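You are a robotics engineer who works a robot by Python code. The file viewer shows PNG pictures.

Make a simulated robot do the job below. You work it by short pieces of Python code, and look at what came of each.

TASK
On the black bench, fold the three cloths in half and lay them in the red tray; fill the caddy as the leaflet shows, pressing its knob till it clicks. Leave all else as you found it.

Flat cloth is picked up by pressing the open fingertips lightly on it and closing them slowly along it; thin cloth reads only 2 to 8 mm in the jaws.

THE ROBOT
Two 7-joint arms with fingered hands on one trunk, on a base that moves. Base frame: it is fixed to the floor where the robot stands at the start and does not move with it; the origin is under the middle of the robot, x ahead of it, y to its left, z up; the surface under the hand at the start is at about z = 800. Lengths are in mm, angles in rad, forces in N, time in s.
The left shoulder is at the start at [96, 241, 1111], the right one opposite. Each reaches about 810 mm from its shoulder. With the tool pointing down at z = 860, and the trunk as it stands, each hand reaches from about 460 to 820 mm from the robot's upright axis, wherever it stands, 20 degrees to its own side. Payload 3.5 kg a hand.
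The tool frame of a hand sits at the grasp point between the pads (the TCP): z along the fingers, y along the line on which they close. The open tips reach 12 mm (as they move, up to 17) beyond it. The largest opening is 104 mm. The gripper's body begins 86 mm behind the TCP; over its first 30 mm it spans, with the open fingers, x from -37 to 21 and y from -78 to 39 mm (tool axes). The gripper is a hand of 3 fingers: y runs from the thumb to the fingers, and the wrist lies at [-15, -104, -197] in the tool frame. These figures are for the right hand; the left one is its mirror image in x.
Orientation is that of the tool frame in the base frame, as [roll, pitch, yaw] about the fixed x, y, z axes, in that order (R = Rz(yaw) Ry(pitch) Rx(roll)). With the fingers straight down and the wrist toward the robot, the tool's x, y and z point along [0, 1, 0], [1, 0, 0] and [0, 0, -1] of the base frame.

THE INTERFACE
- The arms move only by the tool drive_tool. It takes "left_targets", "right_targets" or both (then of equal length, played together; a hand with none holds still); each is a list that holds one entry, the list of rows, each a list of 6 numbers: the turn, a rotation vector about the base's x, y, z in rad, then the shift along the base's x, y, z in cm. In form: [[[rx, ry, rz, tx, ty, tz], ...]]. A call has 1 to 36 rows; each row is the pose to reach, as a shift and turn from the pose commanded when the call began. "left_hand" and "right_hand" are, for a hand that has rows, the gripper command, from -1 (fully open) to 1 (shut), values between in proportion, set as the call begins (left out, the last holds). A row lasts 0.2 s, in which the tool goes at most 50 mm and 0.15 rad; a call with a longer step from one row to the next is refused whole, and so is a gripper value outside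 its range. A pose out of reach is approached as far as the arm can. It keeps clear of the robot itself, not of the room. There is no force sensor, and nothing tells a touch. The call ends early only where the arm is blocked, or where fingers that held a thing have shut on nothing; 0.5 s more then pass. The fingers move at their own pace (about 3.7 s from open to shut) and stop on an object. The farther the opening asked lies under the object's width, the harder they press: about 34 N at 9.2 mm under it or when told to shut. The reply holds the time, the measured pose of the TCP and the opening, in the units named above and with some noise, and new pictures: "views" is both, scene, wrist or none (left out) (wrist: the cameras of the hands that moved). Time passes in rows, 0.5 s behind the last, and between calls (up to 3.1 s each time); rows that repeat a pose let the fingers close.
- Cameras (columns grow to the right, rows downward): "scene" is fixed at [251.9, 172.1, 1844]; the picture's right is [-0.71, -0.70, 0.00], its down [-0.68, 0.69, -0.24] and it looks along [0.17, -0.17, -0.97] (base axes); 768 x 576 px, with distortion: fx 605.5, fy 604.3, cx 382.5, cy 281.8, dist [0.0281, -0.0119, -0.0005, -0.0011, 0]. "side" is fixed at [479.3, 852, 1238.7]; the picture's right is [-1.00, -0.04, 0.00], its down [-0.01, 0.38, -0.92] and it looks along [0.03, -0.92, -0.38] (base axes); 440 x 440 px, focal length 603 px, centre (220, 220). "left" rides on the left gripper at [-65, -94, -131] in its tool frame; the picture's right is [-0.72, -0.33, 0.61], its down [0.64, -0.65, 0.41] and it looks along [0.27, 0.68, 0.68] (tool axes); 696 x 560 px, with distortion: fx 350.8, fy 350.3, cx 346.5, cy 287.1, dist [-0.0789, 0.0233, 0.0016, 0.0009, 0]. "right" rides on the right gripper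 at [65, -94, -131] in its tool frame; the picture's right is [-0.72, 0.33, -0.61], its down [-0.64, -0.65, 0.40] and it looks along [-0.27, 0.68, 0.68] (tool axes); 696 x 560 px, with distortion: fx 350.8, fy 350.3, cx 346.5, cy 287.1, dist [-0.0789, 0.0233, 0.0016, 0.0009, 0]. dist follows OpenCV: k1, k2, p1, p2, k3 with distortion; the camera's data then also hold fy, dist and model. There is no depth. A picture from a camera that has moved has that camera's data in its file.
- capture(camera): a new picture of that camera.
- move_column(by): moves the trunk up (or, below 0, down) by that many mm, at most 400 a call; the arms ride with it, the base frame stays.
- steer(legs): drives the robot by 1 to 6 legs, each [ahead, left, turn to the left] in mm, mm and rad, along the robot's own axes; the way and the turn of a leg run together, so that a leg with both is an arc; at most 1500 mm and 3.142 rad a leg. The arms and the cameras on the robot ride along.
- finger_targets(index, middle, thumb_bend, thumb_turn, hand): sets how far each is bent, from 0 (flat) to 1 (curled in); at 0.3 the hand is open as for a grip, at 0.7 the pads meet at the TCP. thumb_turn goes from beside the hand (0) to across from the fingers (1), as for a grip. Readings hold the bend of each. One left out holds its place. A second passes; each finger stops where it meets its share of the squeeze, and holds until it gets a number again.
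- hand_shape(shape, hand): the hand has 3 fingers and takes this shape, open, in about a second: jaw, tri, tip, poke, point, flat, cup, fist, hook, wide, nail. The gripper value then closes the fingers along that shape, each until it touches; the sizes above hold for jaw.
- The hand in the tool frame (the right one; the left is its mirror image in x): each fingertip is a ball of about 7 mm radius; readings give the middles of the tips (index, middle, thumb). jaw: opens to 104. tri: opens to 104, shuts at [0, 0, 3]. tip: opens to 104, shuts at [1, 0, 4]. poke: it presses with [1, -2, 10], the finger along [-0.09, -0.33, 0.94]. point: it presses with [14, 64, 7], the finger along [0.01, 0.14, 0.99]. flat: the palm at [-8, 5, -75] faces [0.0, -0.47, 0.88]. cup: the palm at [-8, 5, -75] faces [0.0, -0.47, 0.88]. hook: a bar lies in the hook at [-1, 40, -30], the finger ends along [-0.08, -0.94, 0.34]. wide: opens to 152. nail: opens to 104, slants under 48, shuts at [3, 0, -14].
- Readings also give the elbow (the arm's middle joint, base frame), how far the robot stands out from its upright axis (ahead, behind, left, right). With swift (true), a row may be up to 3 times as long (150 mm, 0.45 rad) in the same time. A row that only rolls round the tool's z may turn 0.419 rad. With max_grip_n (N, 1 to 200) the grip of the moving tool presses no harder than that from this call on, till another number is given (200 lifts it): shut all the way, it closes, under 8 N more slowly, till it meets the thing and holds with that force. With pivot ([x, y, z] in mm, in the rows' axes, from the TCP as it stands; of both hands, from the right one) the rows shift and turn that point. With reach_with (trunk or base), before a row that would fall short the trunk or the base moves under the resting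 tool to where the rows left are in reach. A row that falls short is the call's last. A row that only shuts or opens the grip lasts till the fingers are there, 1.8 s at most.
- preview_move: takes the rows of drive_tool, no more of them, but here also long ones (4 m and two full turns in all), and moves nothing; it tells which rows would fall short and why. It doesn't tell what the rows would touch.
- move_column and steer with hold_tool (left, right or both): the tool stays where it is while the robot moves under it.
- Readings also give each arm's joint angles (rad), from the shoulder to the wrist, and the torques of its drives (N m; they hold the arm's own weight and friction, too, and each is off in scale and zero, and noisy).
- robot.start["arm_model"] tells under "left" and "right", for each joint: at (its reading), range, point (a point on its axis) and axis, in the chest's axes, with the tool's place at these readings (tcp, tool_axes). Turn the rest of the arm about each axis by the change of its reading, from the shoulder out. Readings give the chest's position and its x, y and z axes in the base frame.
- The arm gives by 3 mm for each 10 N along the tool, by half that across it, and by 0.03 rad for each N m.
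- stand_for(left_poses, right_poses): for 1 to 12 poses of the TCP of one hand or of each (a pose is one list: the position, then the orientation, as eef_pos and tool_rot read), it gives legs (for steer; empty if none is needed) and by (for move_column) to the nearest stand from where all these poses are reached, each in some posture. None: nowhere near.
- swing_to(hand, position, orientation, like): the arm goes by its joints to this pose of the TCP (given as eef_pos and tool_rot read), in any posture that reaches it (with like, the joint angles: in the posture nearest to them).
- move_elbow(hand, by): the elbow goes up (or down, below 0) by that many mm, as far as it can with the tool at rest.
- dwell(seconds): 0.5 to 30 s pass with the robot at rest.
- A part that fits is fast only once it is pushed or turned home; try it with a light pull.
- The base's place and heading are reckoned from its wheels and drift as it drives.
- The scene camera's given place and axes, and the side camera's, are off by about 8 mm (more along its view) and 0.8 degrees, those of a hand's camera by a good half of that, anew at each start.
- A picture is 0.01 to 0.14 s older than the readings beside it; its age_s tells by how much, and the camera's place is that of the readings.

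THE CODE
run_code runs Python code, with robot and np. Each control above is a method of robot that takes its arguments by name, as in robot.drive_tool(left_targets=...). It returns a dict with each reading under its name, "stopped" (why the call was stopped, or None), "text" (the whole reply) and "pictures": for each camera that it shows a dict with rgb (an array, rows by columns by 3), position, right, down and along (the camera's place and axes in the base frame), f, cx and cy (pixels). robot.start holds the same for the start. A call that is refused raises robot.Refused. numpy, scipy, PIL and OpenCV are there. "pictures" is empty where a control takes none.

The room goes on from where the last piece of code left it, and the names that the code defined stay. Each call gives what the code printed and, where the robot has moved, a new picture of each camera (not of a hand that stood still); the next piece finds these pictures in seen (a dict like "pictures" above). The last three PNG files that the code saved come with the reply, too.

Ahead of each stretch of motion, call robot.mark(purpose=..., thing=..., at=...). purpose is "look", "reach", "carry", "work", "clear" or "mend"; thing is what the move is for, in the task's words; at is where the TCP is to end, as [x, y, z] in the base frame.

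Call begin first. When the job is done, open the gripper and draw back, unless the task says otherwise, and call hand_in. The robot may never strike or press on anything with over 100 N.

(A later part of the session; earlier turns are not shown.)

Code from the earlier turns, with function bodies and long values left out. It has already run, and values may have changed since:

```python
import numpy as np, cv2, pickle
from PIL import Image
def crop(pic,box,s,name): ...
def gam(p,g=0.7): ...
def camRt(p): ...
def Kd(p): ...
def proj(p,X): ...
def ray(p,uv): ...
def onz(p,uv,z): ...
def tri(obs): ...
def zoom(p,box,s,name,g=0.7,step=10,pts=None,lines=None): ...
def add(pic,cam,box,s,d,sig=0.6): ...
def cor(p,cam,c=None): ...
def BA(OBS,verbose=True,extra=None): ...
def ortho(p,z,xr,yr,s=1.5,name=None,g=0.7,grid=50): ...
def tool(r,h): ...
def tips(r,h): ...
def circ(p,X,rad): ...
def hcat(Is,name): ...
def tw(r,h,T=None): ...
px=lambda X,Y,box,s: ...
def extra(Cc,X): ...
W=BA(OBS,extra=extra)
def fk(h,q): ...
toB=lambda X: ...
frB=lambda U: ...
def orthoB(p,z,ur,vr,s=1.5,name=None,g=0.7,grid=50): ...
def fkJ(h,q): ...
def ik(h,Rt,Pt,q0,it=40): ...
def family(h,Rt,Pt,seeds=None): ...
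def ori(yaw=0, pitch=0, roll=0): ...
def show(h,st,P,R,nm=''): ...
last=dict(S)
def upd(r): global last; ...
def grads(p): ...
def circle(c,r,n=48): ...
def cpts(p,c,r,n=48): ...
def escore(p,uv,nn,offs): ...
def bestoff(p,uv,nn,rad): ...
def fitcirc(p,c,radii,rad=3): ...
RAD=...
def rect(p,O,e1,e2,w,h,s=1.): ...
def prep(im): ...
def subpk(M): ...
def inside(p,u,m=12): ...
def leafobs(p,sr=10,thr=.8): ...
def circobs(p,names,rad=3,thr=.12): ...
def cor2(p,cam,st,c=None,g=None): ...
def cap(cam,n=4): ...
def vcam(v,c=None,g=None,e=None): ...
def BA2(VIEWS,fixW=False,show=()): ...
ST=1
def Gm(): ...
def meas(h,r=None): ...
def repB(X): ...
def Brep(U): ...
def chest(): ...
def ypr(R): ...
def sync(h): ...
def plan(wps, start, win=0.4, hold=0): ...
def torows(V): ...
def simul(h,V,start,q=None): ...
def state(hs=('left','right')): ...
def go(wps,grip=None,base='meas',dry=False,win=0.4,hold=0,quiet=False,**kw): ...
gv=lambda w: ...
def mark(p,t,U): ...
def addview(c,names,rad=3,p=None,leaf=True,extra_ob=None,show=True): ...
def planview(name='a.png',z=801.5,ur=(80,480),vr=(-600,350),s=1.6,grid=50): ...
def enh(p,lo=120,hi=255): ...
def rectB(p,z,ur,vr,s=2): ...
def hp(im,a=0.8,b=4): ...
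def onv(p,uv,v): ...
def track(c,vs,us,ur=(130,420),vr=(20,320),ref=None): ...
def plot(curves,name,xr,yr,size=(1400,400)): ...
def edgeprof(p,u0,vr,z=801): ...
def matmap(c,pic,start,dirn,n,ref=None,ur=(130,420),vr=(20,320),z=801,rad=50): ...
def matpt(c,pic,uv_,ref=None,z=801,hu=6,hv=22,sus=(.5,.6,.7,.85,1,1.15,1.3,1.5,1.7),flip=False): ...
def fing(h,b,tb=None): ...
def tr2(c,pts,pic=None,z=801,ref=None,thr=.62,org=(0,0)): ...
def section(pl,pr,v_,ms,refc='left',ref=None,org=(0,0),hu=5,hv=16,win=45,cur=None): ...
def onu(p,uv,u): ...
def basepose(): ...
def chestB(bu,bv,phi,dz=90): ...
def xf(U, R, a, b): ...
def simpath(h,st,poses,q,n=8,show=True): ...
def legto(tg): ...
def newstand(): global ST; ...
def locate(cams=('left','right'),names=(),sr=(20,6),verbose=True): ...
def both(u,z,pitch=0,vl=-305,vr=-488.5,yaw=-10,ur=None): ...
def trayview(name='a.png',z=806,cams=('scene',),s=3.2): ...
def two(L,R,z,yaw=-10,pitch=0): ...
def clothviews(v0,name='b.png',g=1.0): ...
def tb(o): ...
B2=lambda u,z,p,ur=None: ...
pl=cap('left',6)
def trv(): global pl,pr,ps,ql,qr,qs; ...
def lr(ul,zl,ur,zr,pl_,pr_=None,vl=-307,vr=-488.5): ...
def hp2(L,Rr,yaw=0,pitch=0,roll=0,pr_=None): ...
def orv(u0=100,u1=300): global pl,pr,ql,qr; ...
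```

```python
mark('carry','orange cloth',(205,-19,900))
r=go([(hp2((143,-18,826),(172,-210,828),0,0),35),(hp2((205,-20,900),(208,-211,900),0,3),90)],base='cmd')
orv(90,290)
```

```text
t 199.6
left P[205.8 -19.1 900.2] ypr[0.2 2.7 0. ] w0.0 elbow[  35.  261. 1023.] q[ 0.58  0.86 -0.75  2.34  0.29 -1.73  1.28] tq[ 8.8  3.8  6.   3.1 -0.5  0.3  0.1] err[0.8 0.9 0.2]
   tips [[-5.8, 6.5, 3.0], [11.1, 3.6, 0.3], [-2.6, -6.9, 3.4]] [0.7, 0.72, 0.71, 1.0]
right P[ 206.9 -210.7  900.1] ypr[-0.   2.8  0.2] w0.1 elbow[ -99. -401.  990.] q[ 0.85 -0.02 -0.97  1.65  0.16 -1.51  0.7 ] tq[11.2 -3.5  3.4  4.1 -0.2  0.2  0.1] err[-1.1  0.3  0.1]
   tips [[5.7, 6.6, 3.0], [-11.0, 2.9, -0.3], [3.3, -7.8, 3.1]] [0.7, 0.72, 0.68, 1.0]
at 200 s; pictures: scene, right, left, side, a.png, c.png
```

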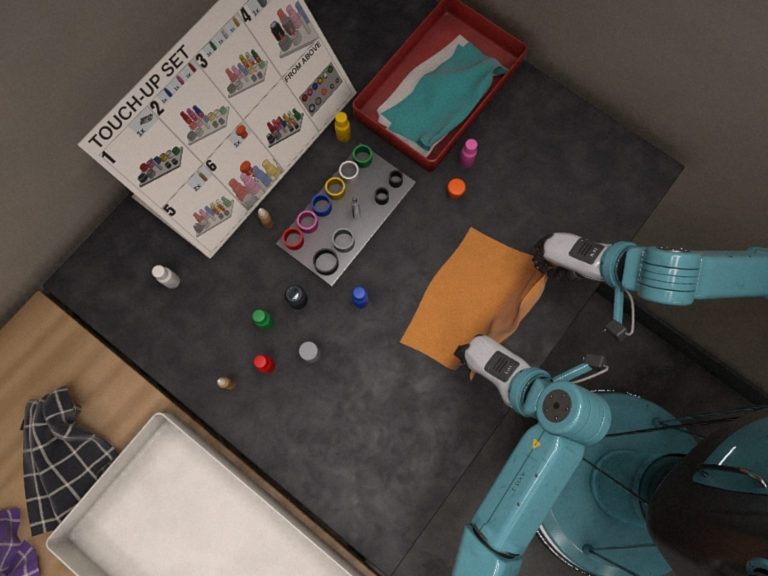

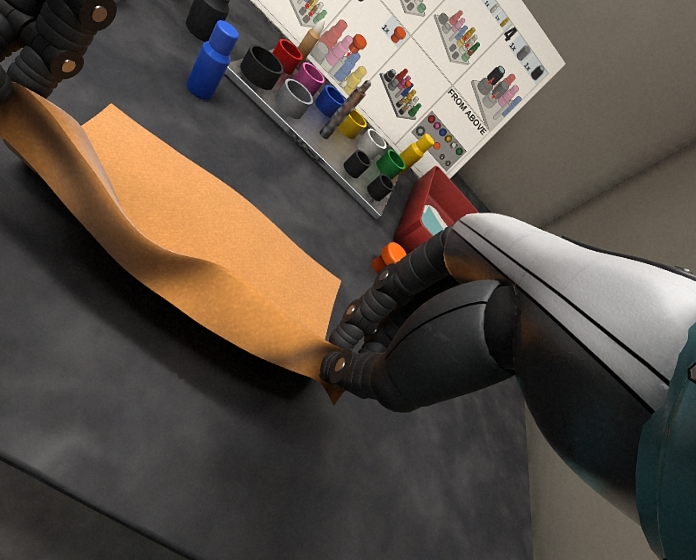

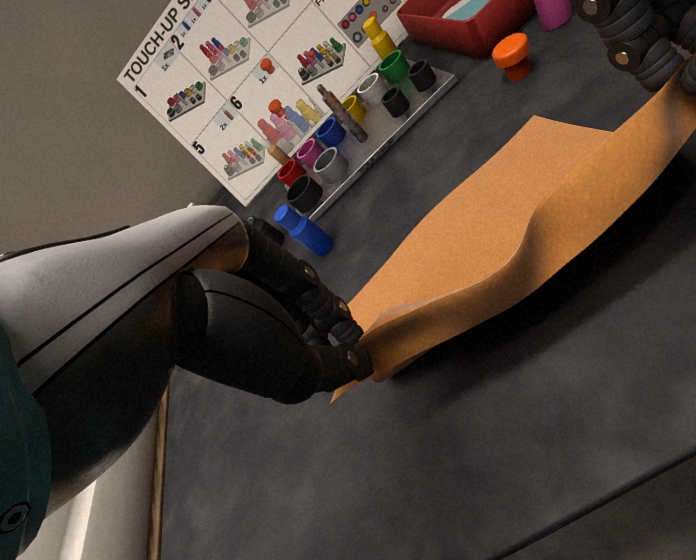

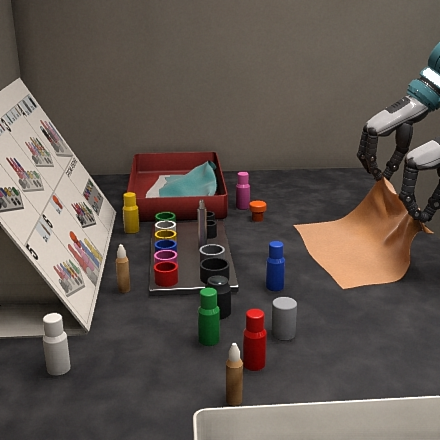

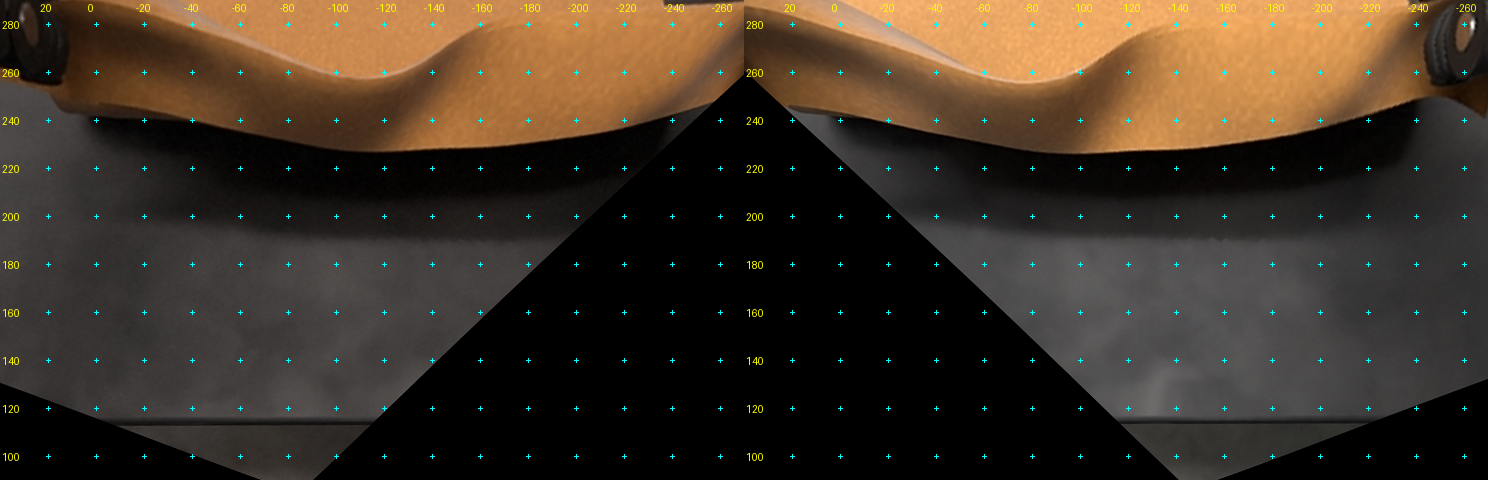

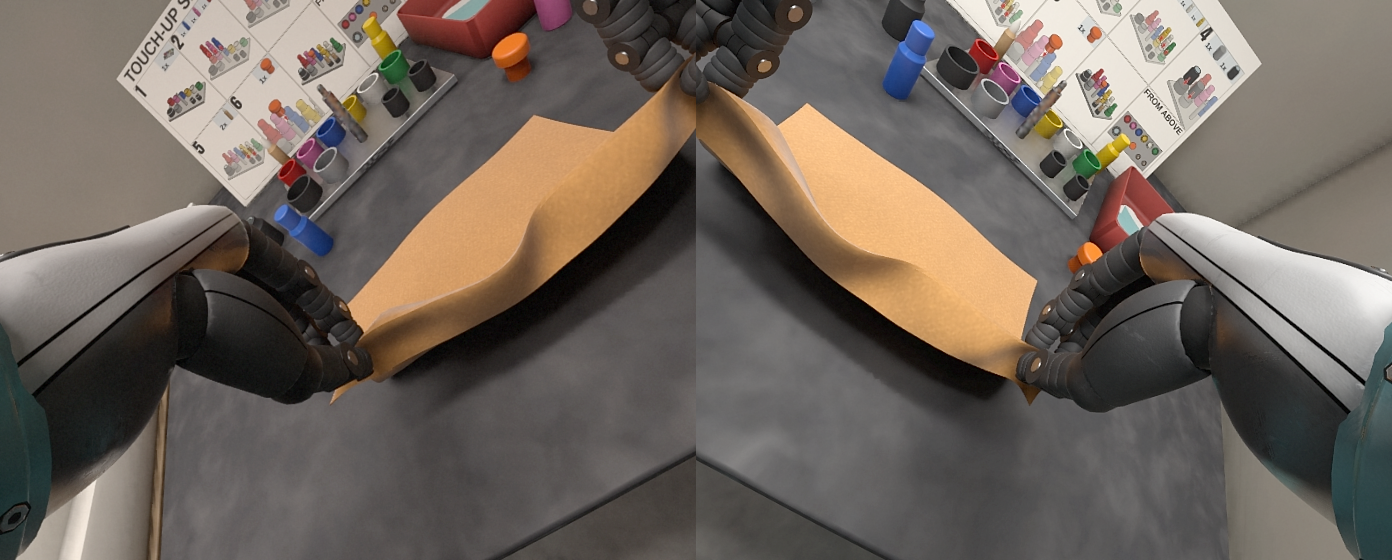

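```python
TST2=(-43,-116,-20.1); bp=basepose()
Rc_=ori(-3,17,2)
cl=xf((512,-295,1125),Rc_,TST2,bp); cr=xf((512,-492,1125),Rc_,TST2,bp); print(cl[0],cr[0])
wp=[(hp2((250,-22,1000),(250,-218,1000),0,10),130),(hp2((268,-70,1085),(268,-267,1085),-1,15,1),150),({'left':cl,'right':cr},170)]
go(wp,dry=True)
```

```text
[ 269.07 -283.98 1125.  ] [ 269.03 -480.98 1125.  ]
rows 16 every row is in reach
left 
left max ik err 0.0 elbow [[37, 260, 1024], [74, 240, 1049], [132, 176, 1107], [152, 58, 1148], [141, 0, 1167]] q [ 1.53  0.11 -1.11  1.62  0.38 -1.93  1.31]
right max ik err 0.0 elbow [[-97, -401, 993], [-65, -401, 1031], [-48, -433, 1072], [-74, -502, 1082], [-88, -530, 1093]] q [ 1.21  0.34 -0.48  1.6   0.57 -1.5   0.25]
at 200 s; pictures: scene, side
```

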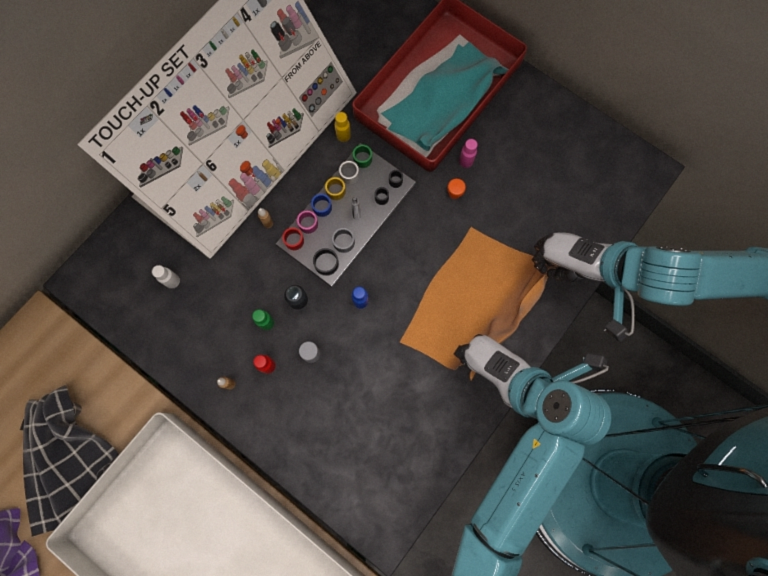

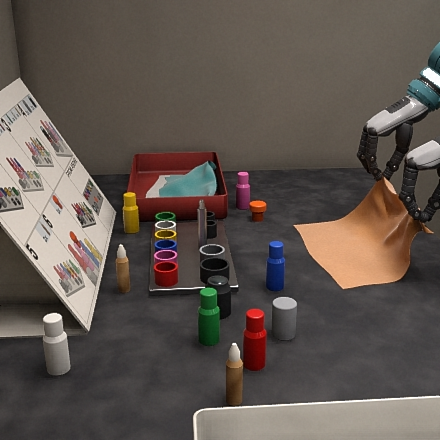

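```python
cl=xf((505,-208,1125),Rc_,TST2,bp); cr=xf((505,-405,1125),Rc_,TST2,bp); print(cl[0],cr[0])
wp=[(hp2((250,-22,1000),(250,-218,1000),0,10),130),(hp2((262,-70,1085),(262,-267,1085),-1,15,1),150),({'left':cl,'right':cr},170)]
mark('carry','orange cloth',cl[0])
r=go(wp,base='cmd')
```

```text
[ 262.09 -196.98 1125.  ] [ 262.05 -393.98 1125.  ]
t 202.8
left P[ 262.6 -196.6 1124.5] ypr[-3.  16.7  2. ] w0.0 elbow[ 159.   91. 1185.] q[ 1.59  0.42 -1.18  1.96  0.6  -1.95  1.44] tq[14.7 -0.5  7.5  0.7 -0.7  0.3  0.2] err[ 0.5  0.4 -0.5]
   tips [[-5.8, 6.5, 3.0], [11.1, 3.6, 0.3], [-2.6, -6.9, 3.4]] [0.7, 0.72, 0.71, 1.0]
right P[ 261.6 -393.6 1125.3] ypr[-3.1 16.9  2.2] w0.1 elbow[ -74. -525. 1113.] q[ 1.31  0.33 -0.75  1.72  0.57 -1.54  0.57] tq[14.2 -0.2  4.1  1.8 -0.3  0.3  0.2] err[-0.5  0.4  0.3]
   tips [[5.7, 6.6, 3.0], [-11.0, 2.9, -0.3], [3.3, -7.8, 3.1]] [0.7, 0.72, 0.68, 1.0]
at 203 s; pictures: scene, right, left, side
```

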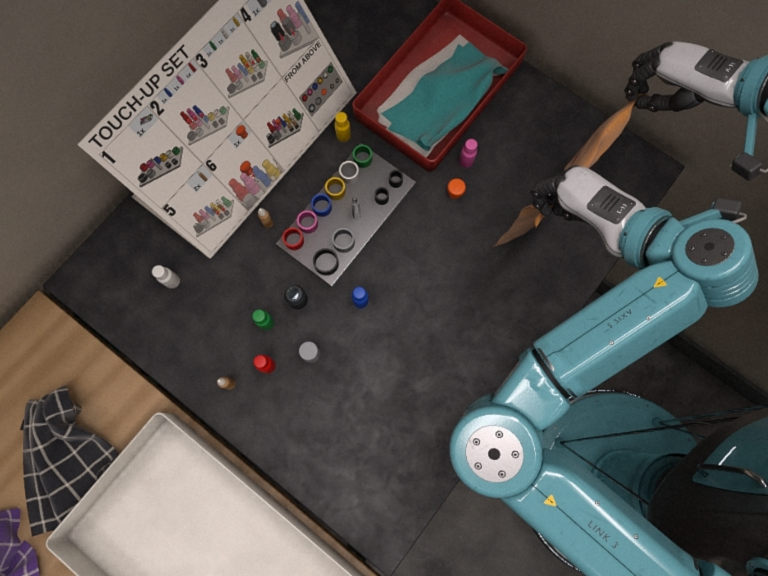

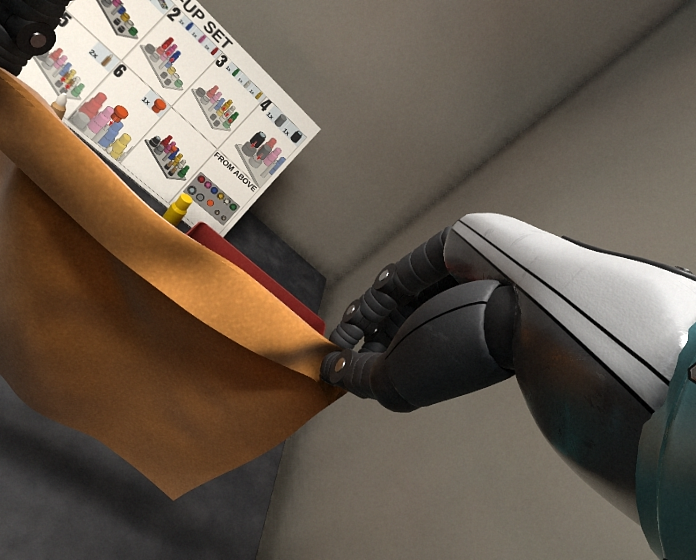

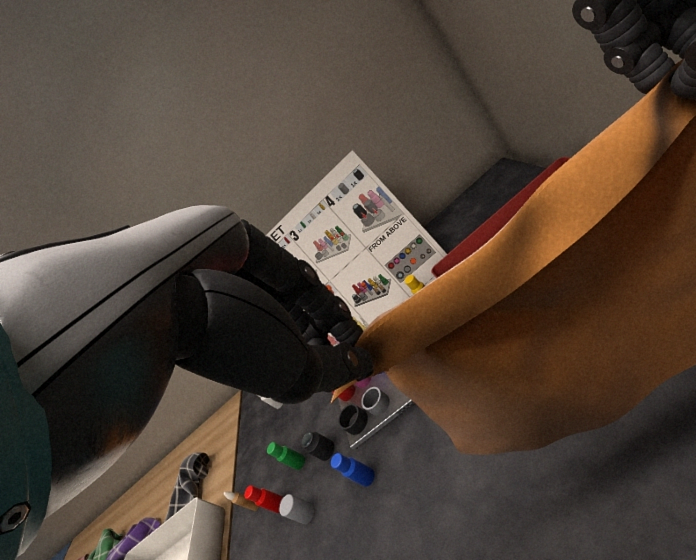

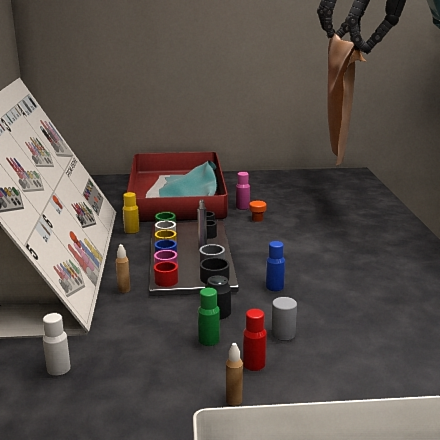

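```python
mark('carry','orange cloth',(505,-208,1125))
r=upd(robot.move_elbow(hand='right',by=-45)); print(r['text'][:200]); state(['right'])
ps=cap('side',4); qs=cor2(ps,'side',ST); print('low',onv(qs,np.array([[339.,165]]),-185))
```

```text
time_s: 203.8
left_eef_pos: [285.5, -170.5, 1124.9]
left_tool_rot: [2.85, 0.033, 1.608]
left_grip_width: 0.0
left_shape: fingers
left_bend: [0.7, 0.72, 0.71, 1.0]
left_fingertips: [[-5.8, 6.5, 3.0], [
right P[ 261.5 -393.7 1125.2] ypr[-3.2 16.9  2.1] w0.1 elbow[ -61. -467. 1070.] q[ 1.16  0.11 -0.47  1.72  0.33 -1.66  0.31] tq[13.6 -0.4  3.   3.2 -0.2  0.4  0.1] err[-0.6  0.3  0.2]
   tips [[5.7, 6.6, 3.0], [-11.0, 2.9, -0.3], [3.3, -7.8, 3.1]] [0.7, 0.72, 0.68, 1.0]
low [[ 292.32 -185.    926.94]]
at 204 s; pictures: scene, side
```

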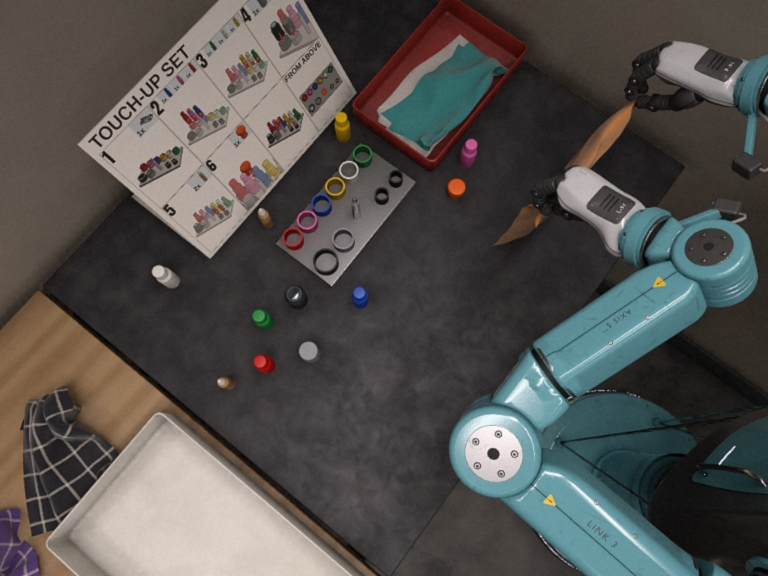

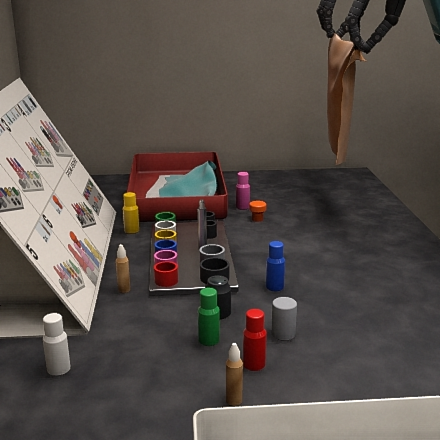

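```python
r=upd(robot.move_elbow(hand='right',by=-20)); print(np.round(repB(last['right_elbow'])),last['right_joint angles'])
r=upd(robot.steer(legs=[legto(TST2)])); print(r['stopped']); newstand(); locate(); state()
pl=cap('left',6); pr=cap('right',6); ps=cap('side',6)
hcat([Image.fromarray(gam(pl,.6)),Image.fromarray(gam(pr,.6))],'c.png'); zoom(ps,(140,10,280,220),4.5,'b.png',g=.6,step=20);
```

```text
[ -53. -423. 1055.] [1.093, -0.051, -0.304, 1.723, 0.164, -1.709, 0.133]
None
located {'left': 16, 'right': 14} median px 0.33 base [ -51.5 -111.   -20.5]
left P[ 500.6 -205.4 1124.5] ypr[-3.4 16.7  2. ] w0.0 elbow[ 399.   83. 1184.] q[ 1.59  0.42 -1.18  1.96  0.6  -1.95  1.44] tq[14.4 -1.   7.3  0.2 -0.7  0.2  0.2]
   tips [[-5.8, 6.5, 3.0], [11.1, 3.6, 0.3], [-2.6, -6.9, 3.4]] [0.7, 0.72, 0.71, 1.0]
right P[ 498.4 -402.6 1124.7] ypr[-3.5 16.9  2.2] w0.1 elbow[ 182. -430. 1055.] q[ 1.09 -0.05 -0.3   1.72  0.16 -1.71  0.13] tq[13.6 -0.7  1.8  3.2 -0.   0.5  0.2]
   tips [[5.7, 6.6, 3.0], [-11.0, 2.9, -0.3], [3.3, -7.8, 3.1]] [0.7, 0.72, 0.68, 1.0]
at 208 s; pictures: scene, right, left, side, c.png, b.png
```

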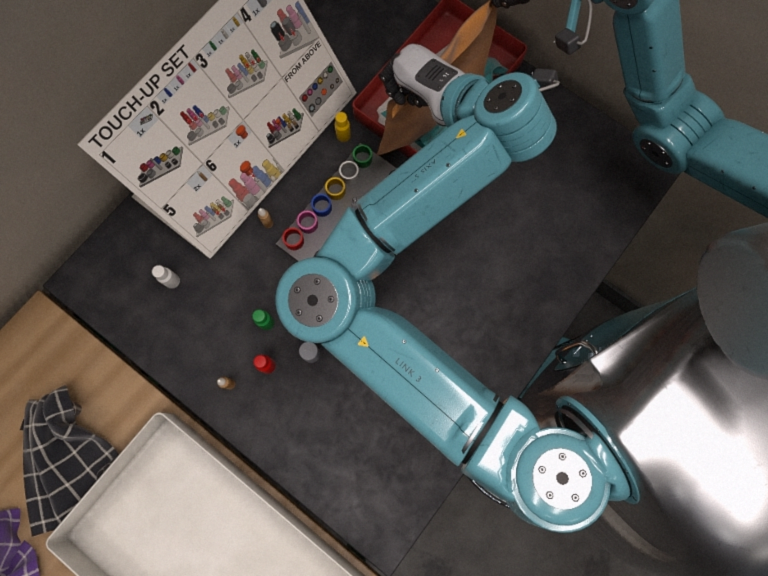

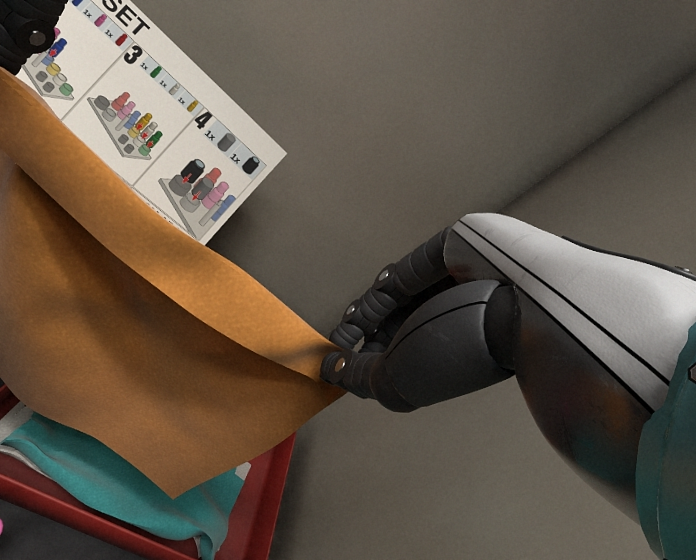

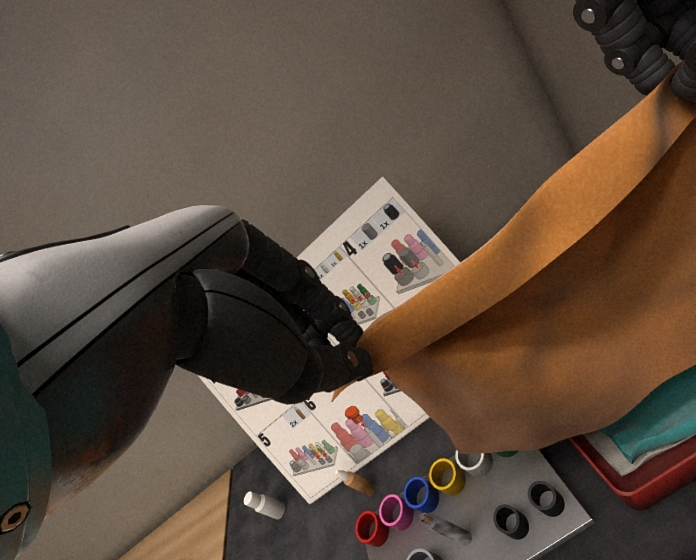

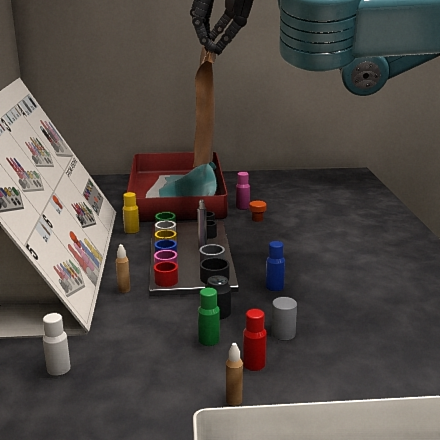

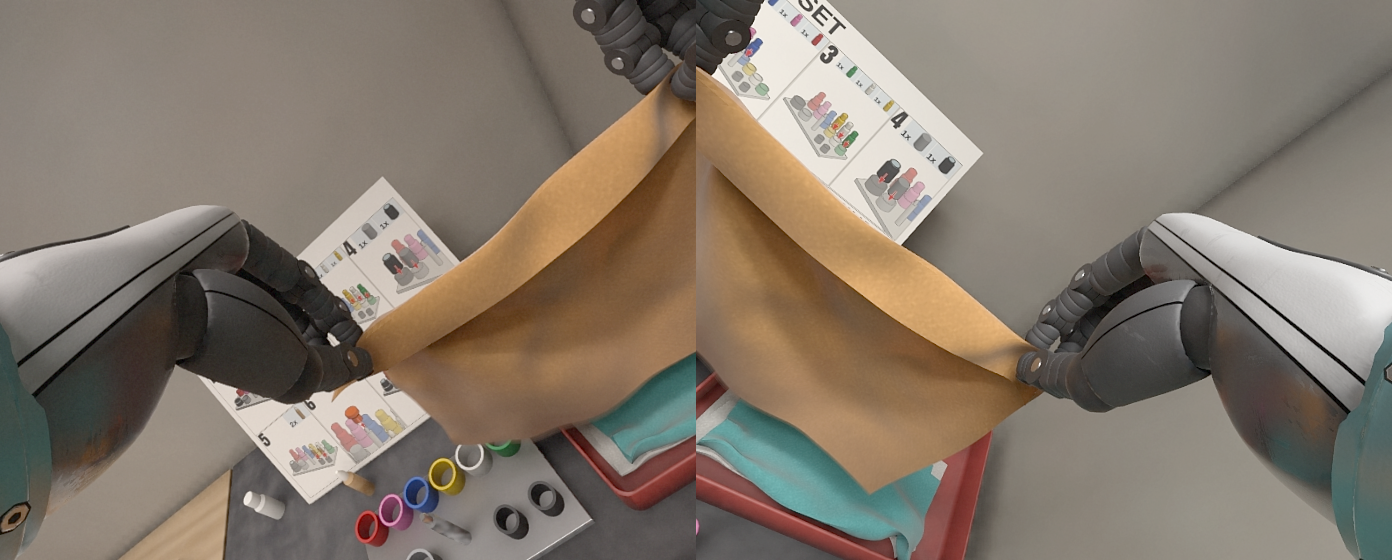

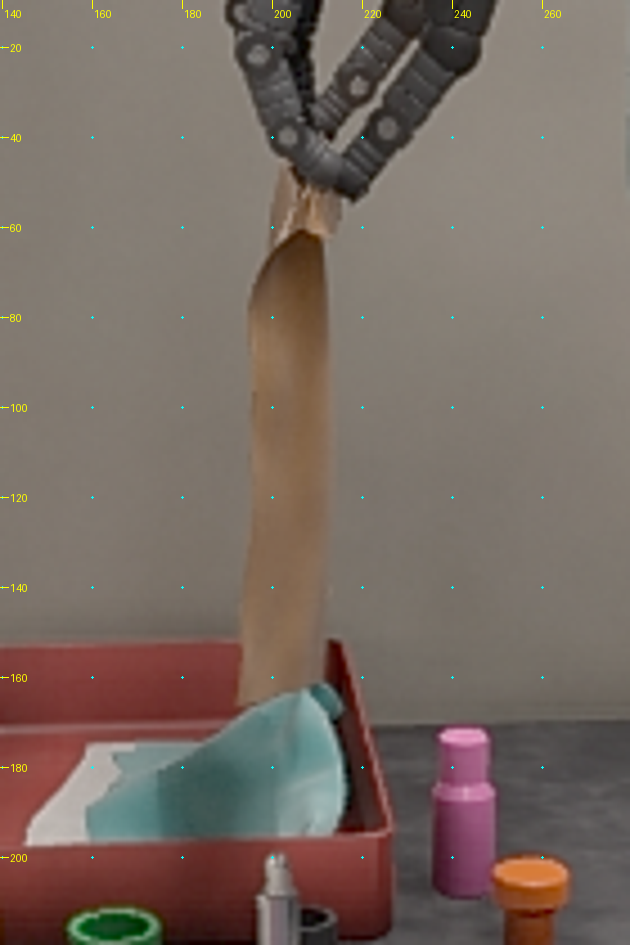

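```python
print([k for k in W if k in RAD])
ql=cor2(pl,'left',ST); qr=cor2(pr,'right',ST); qs=cor2(ps,'side',ST); pc=cap('scene',6); qc=cor2(pc,'scene',ST)
print('left-low',tb([(qs,np.array([192.5,166.5])),(qc,np.array([378.5,154.]))]))
t_,d_=ray(qr,np.array([175.,497])); t_=toB(t_); d_=toB(d_)[0]
for z in (925,910,895): print('right-low at z',z,np.round(t_+d_*(z-t_[2])/d_[2]))
print('mid',tb([(ql,np.array([600,420.])),(qr,np.array([14,397.]))]))
zoom(pc,(360,0,540,180),5,'a.png',g=.7,step=20);
```

```text
['blue', 'green', 'grey', 'knob', 'pink', 'r_black', 'r_blue', 'r_green', 'r_grey', 'r_p1', 'r_p2', 'r_pink', 'r_red', 'r_white', 'r_yellow', 'red', 'white', 'yellow']
left-low (array([ 542.4, -188.5,  929.5]), [array([0.6, 0.2]), array([-0.4, -0.5])])
right-low at z 925 [ 487. -416.  925.]
right-low at z 910 [ 493. -421.  910.]
right-low at z 895 [ 498. -426.  895.]
mid (array([ 487.2, -286.2,  950.6]), [array([1.8, 1.4]), array([ 1.5, -2. ])])
at 210 s; pictures: a.png
```

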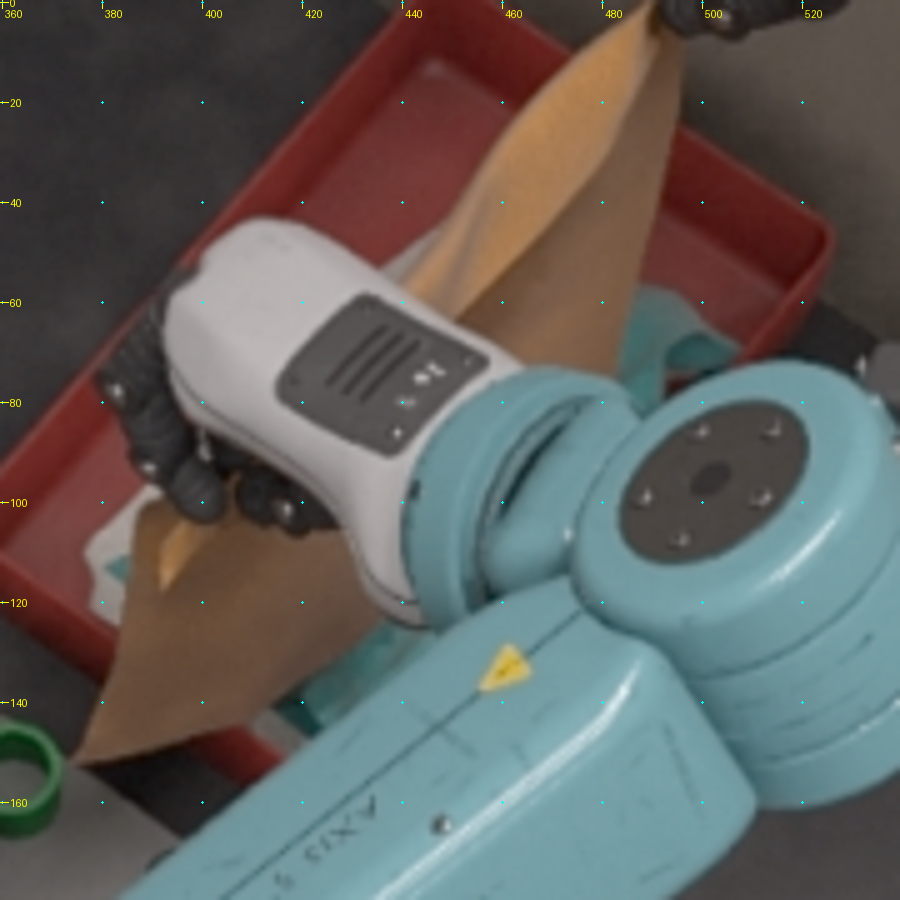

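```python
def lr2(L,Rr,p=15,pr_=None,yaw=-3,roll=2): return {'left':((L[0],-297,L[1]),ori(yaw,p,roll)),'right':((Rr[0],-493,Rr[1]),ori(yaw,p if pr_ is None else pr_,roll))}
wp=[(lr2((499,1085),(505,1098),17),120),(lr2((499,1045),(505,1072),16),70)]
go(wp,dry=True)
```

```text
rows 10 every row is in reach
left 
left max ik err 0.0 elbow [[399, 78, 1184], [396, 49, 1179], [389, 15, 1175], [384, 3, 1165], [383, 5, 1154], [383, 5, 1152]] q [ 1.51  0.16 -1.34  1.65  0.44 -1.82  1.53]
right max ik err 0.0 elbow [[182, -432, 1054], [174, -448, 1050], [166, -466, 1047], [159, -471, 1042], [155, -470, 1035], [155, -470, 1034]] q [ 1.01  0.1  -0.17  1.62  0.3  -1.54 -0.03]
at 210 s; pictures: scene, side
```

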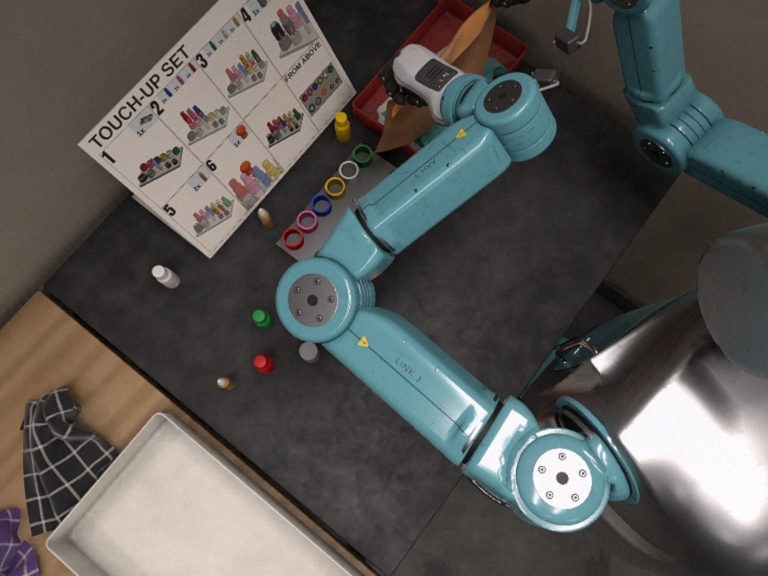

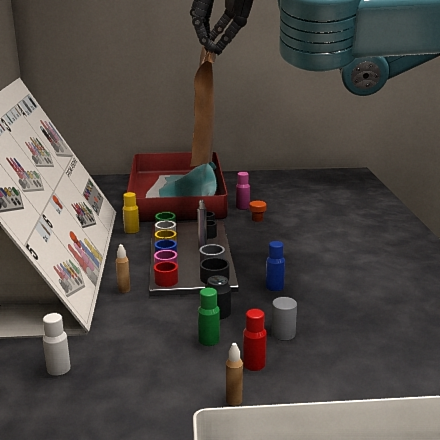

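```python
def lr2(L,Rr,p=15,pr_=None,vl=-297,vr=-493): return {'left':((L[0],vl,L[1]),ori(-3,p,2)),'right':((Rr[0],vr,Rr[1]),ori(-7,p if pr_ is None else pr_,3))}
mark('carry','orange cloth',(499,-297,1060))
wp=[(lr2((499,1090),(505,1100),17),140),(lr2((499,1060),(505,1074),16),100)]
r=go(wp)
def trv2():
    trv(); hcat([Image.fromarray(gam(pl,.55)),Image.fromarray(gam(pr,.55))],'b.png')
trv2()
```

```text
t 211.9
left P[ 498.4 -296.3 1060.2] ypr[-2.8 16.3  2.2] w0.0 elbow[ 387.    8. 1182.] q[ 1.61  0.18 -1.42  1.66  0.55 -1.79  1.6 ] tq[14.9 -0.6  7.9  0.9 -0.8  0.1  0.2] err[-0.6  0.7  0.2]
   tips [[-5.8, 6.5, 3.0], [11.1, 3.6, 0.3], [-2.6, -6.9, 3.4]] [0.7, 0.72, 0.71, 1.0]
right P[ 504.9 -493.3 1075. ] ypr[-7.  16.1  3. ] w0.1 elbow[ 144. -509. 1050.] q[ 1.06  0.25 -0.39  1.63  0.37 -1.5   0.21] tq[14.   0.2  2.9  3.7 -0.1  0.5  0.2] err[-0.1 -0.3  1. ]
   tips [[5.7, 6.6, 3.0], [-11.0, 2.9, -0.3], [3.3, -7.8, 3.1]] [0.7, 0.72, 0.68, 1.0]
at 212 s; pictures: scene, right, left, side, a.png, c.png, b.png
```

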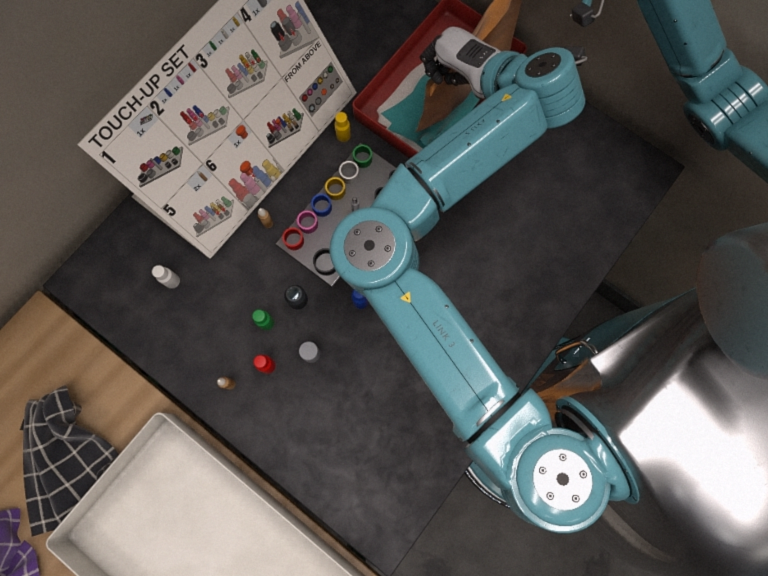

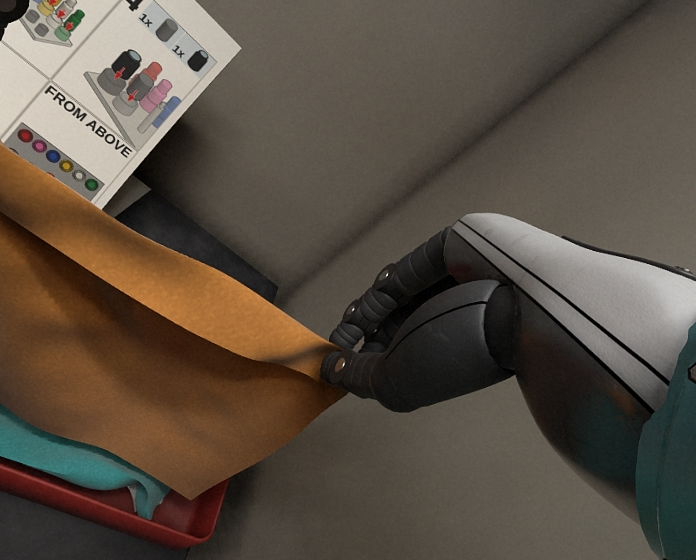

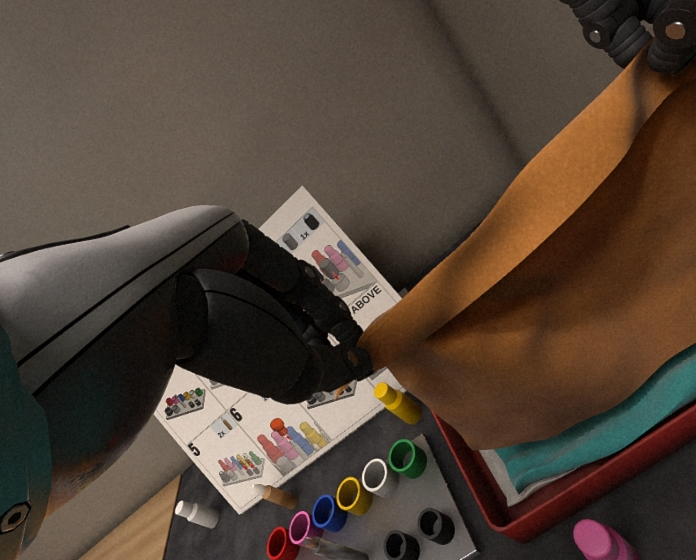

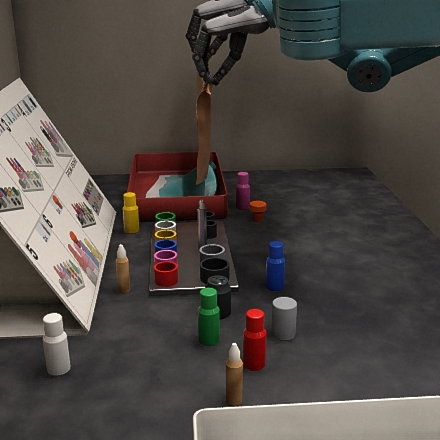

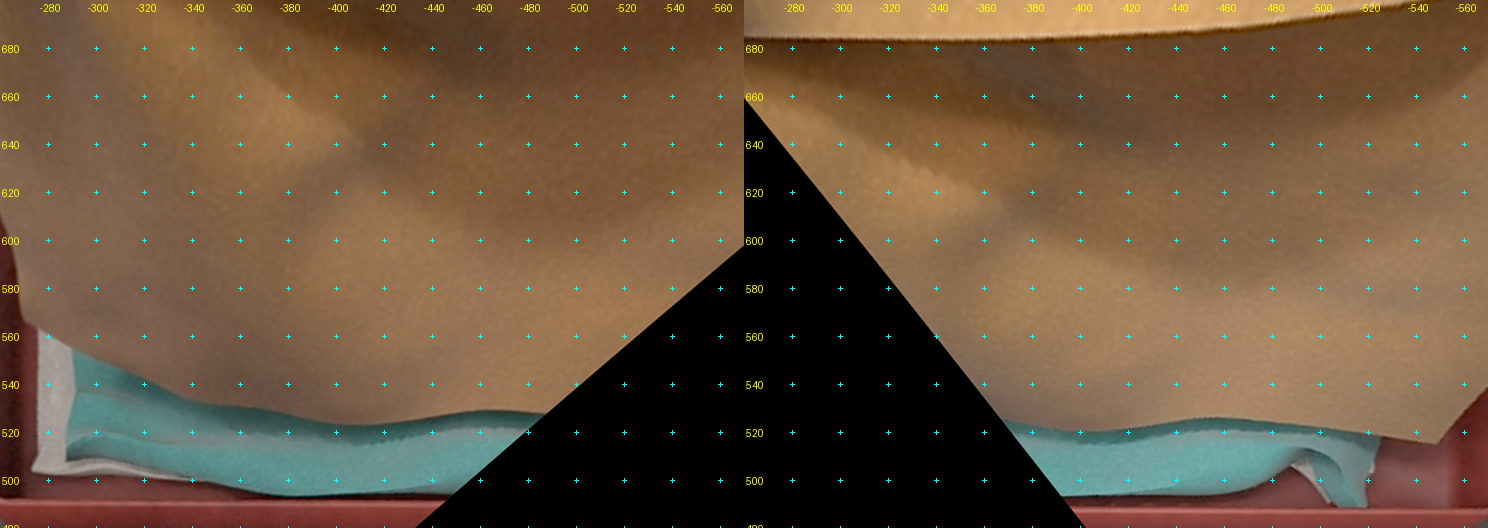

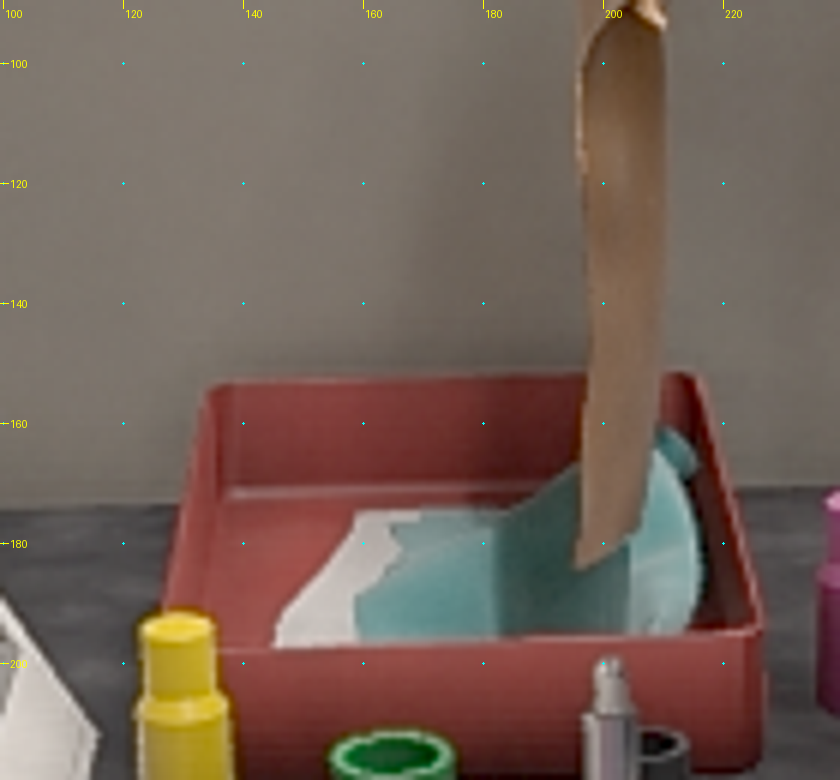

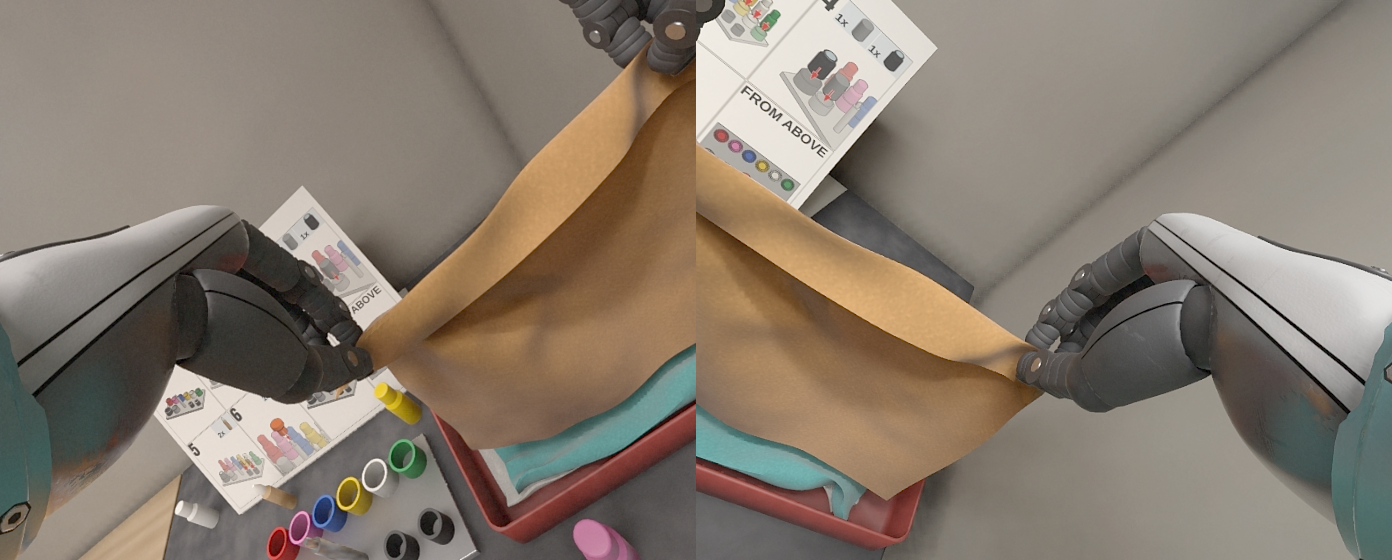

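```python
mark('work','orange cloth',(590,-297,982))
r=upd(robot.move_elbow(hand='right',by=-32)); print(np.round(repB(last['right_elbow'])))
wp=[(lr2((497,1022),(504,1050),15),70),(lr2((538,1000),(535,1027),15),65),(lr2((590,978),(578,998),15),65)]
r=go(wp)
trv2()
```

```text
[ 160. -453. 1032.]
t 216.1
left P[ 589.3 -296.9  977.9] ypr[-3.2 14.9  1.9] w0.0 elbow[ 383.    7. 1149.] q[ 1.51  0.17 -1.49  1.28  0.48 -1.42  1.5 ] tq[16.5 -1.2  6.8  1.5 -0.8  0.3  0.2] err[-0.7  0.1 -0.1]
   tips [[-5.8, 6.5, 3.0], [11.1, 3.6, 0.3], [-2.6, -6.9, 3.4]] [0.7, 0.72, 0.71, 1.0]
right P[ 577.7 -492.7  997.7] ypr[-6.9 14.8  3.1] w0.1 elbow[ 165. -491. 1066.] q[ 1.14  0.18 -0.56  1.18  0.38 -1.13  0.22] tq[15.1 -0.2  3.2  5.4 -0.   0.6  0.2] err[-0.3  0.3 -0.3]
   tips [[5.7, 6.6, 3.0], [-11.0, 2.9, -0.3], [3.3, -7.8, 3.1]] [0.7, 0.72, 0.68, 1.0]
at 216 s; pictures: scene, right, left, side, a.png, c.png, b.png
```

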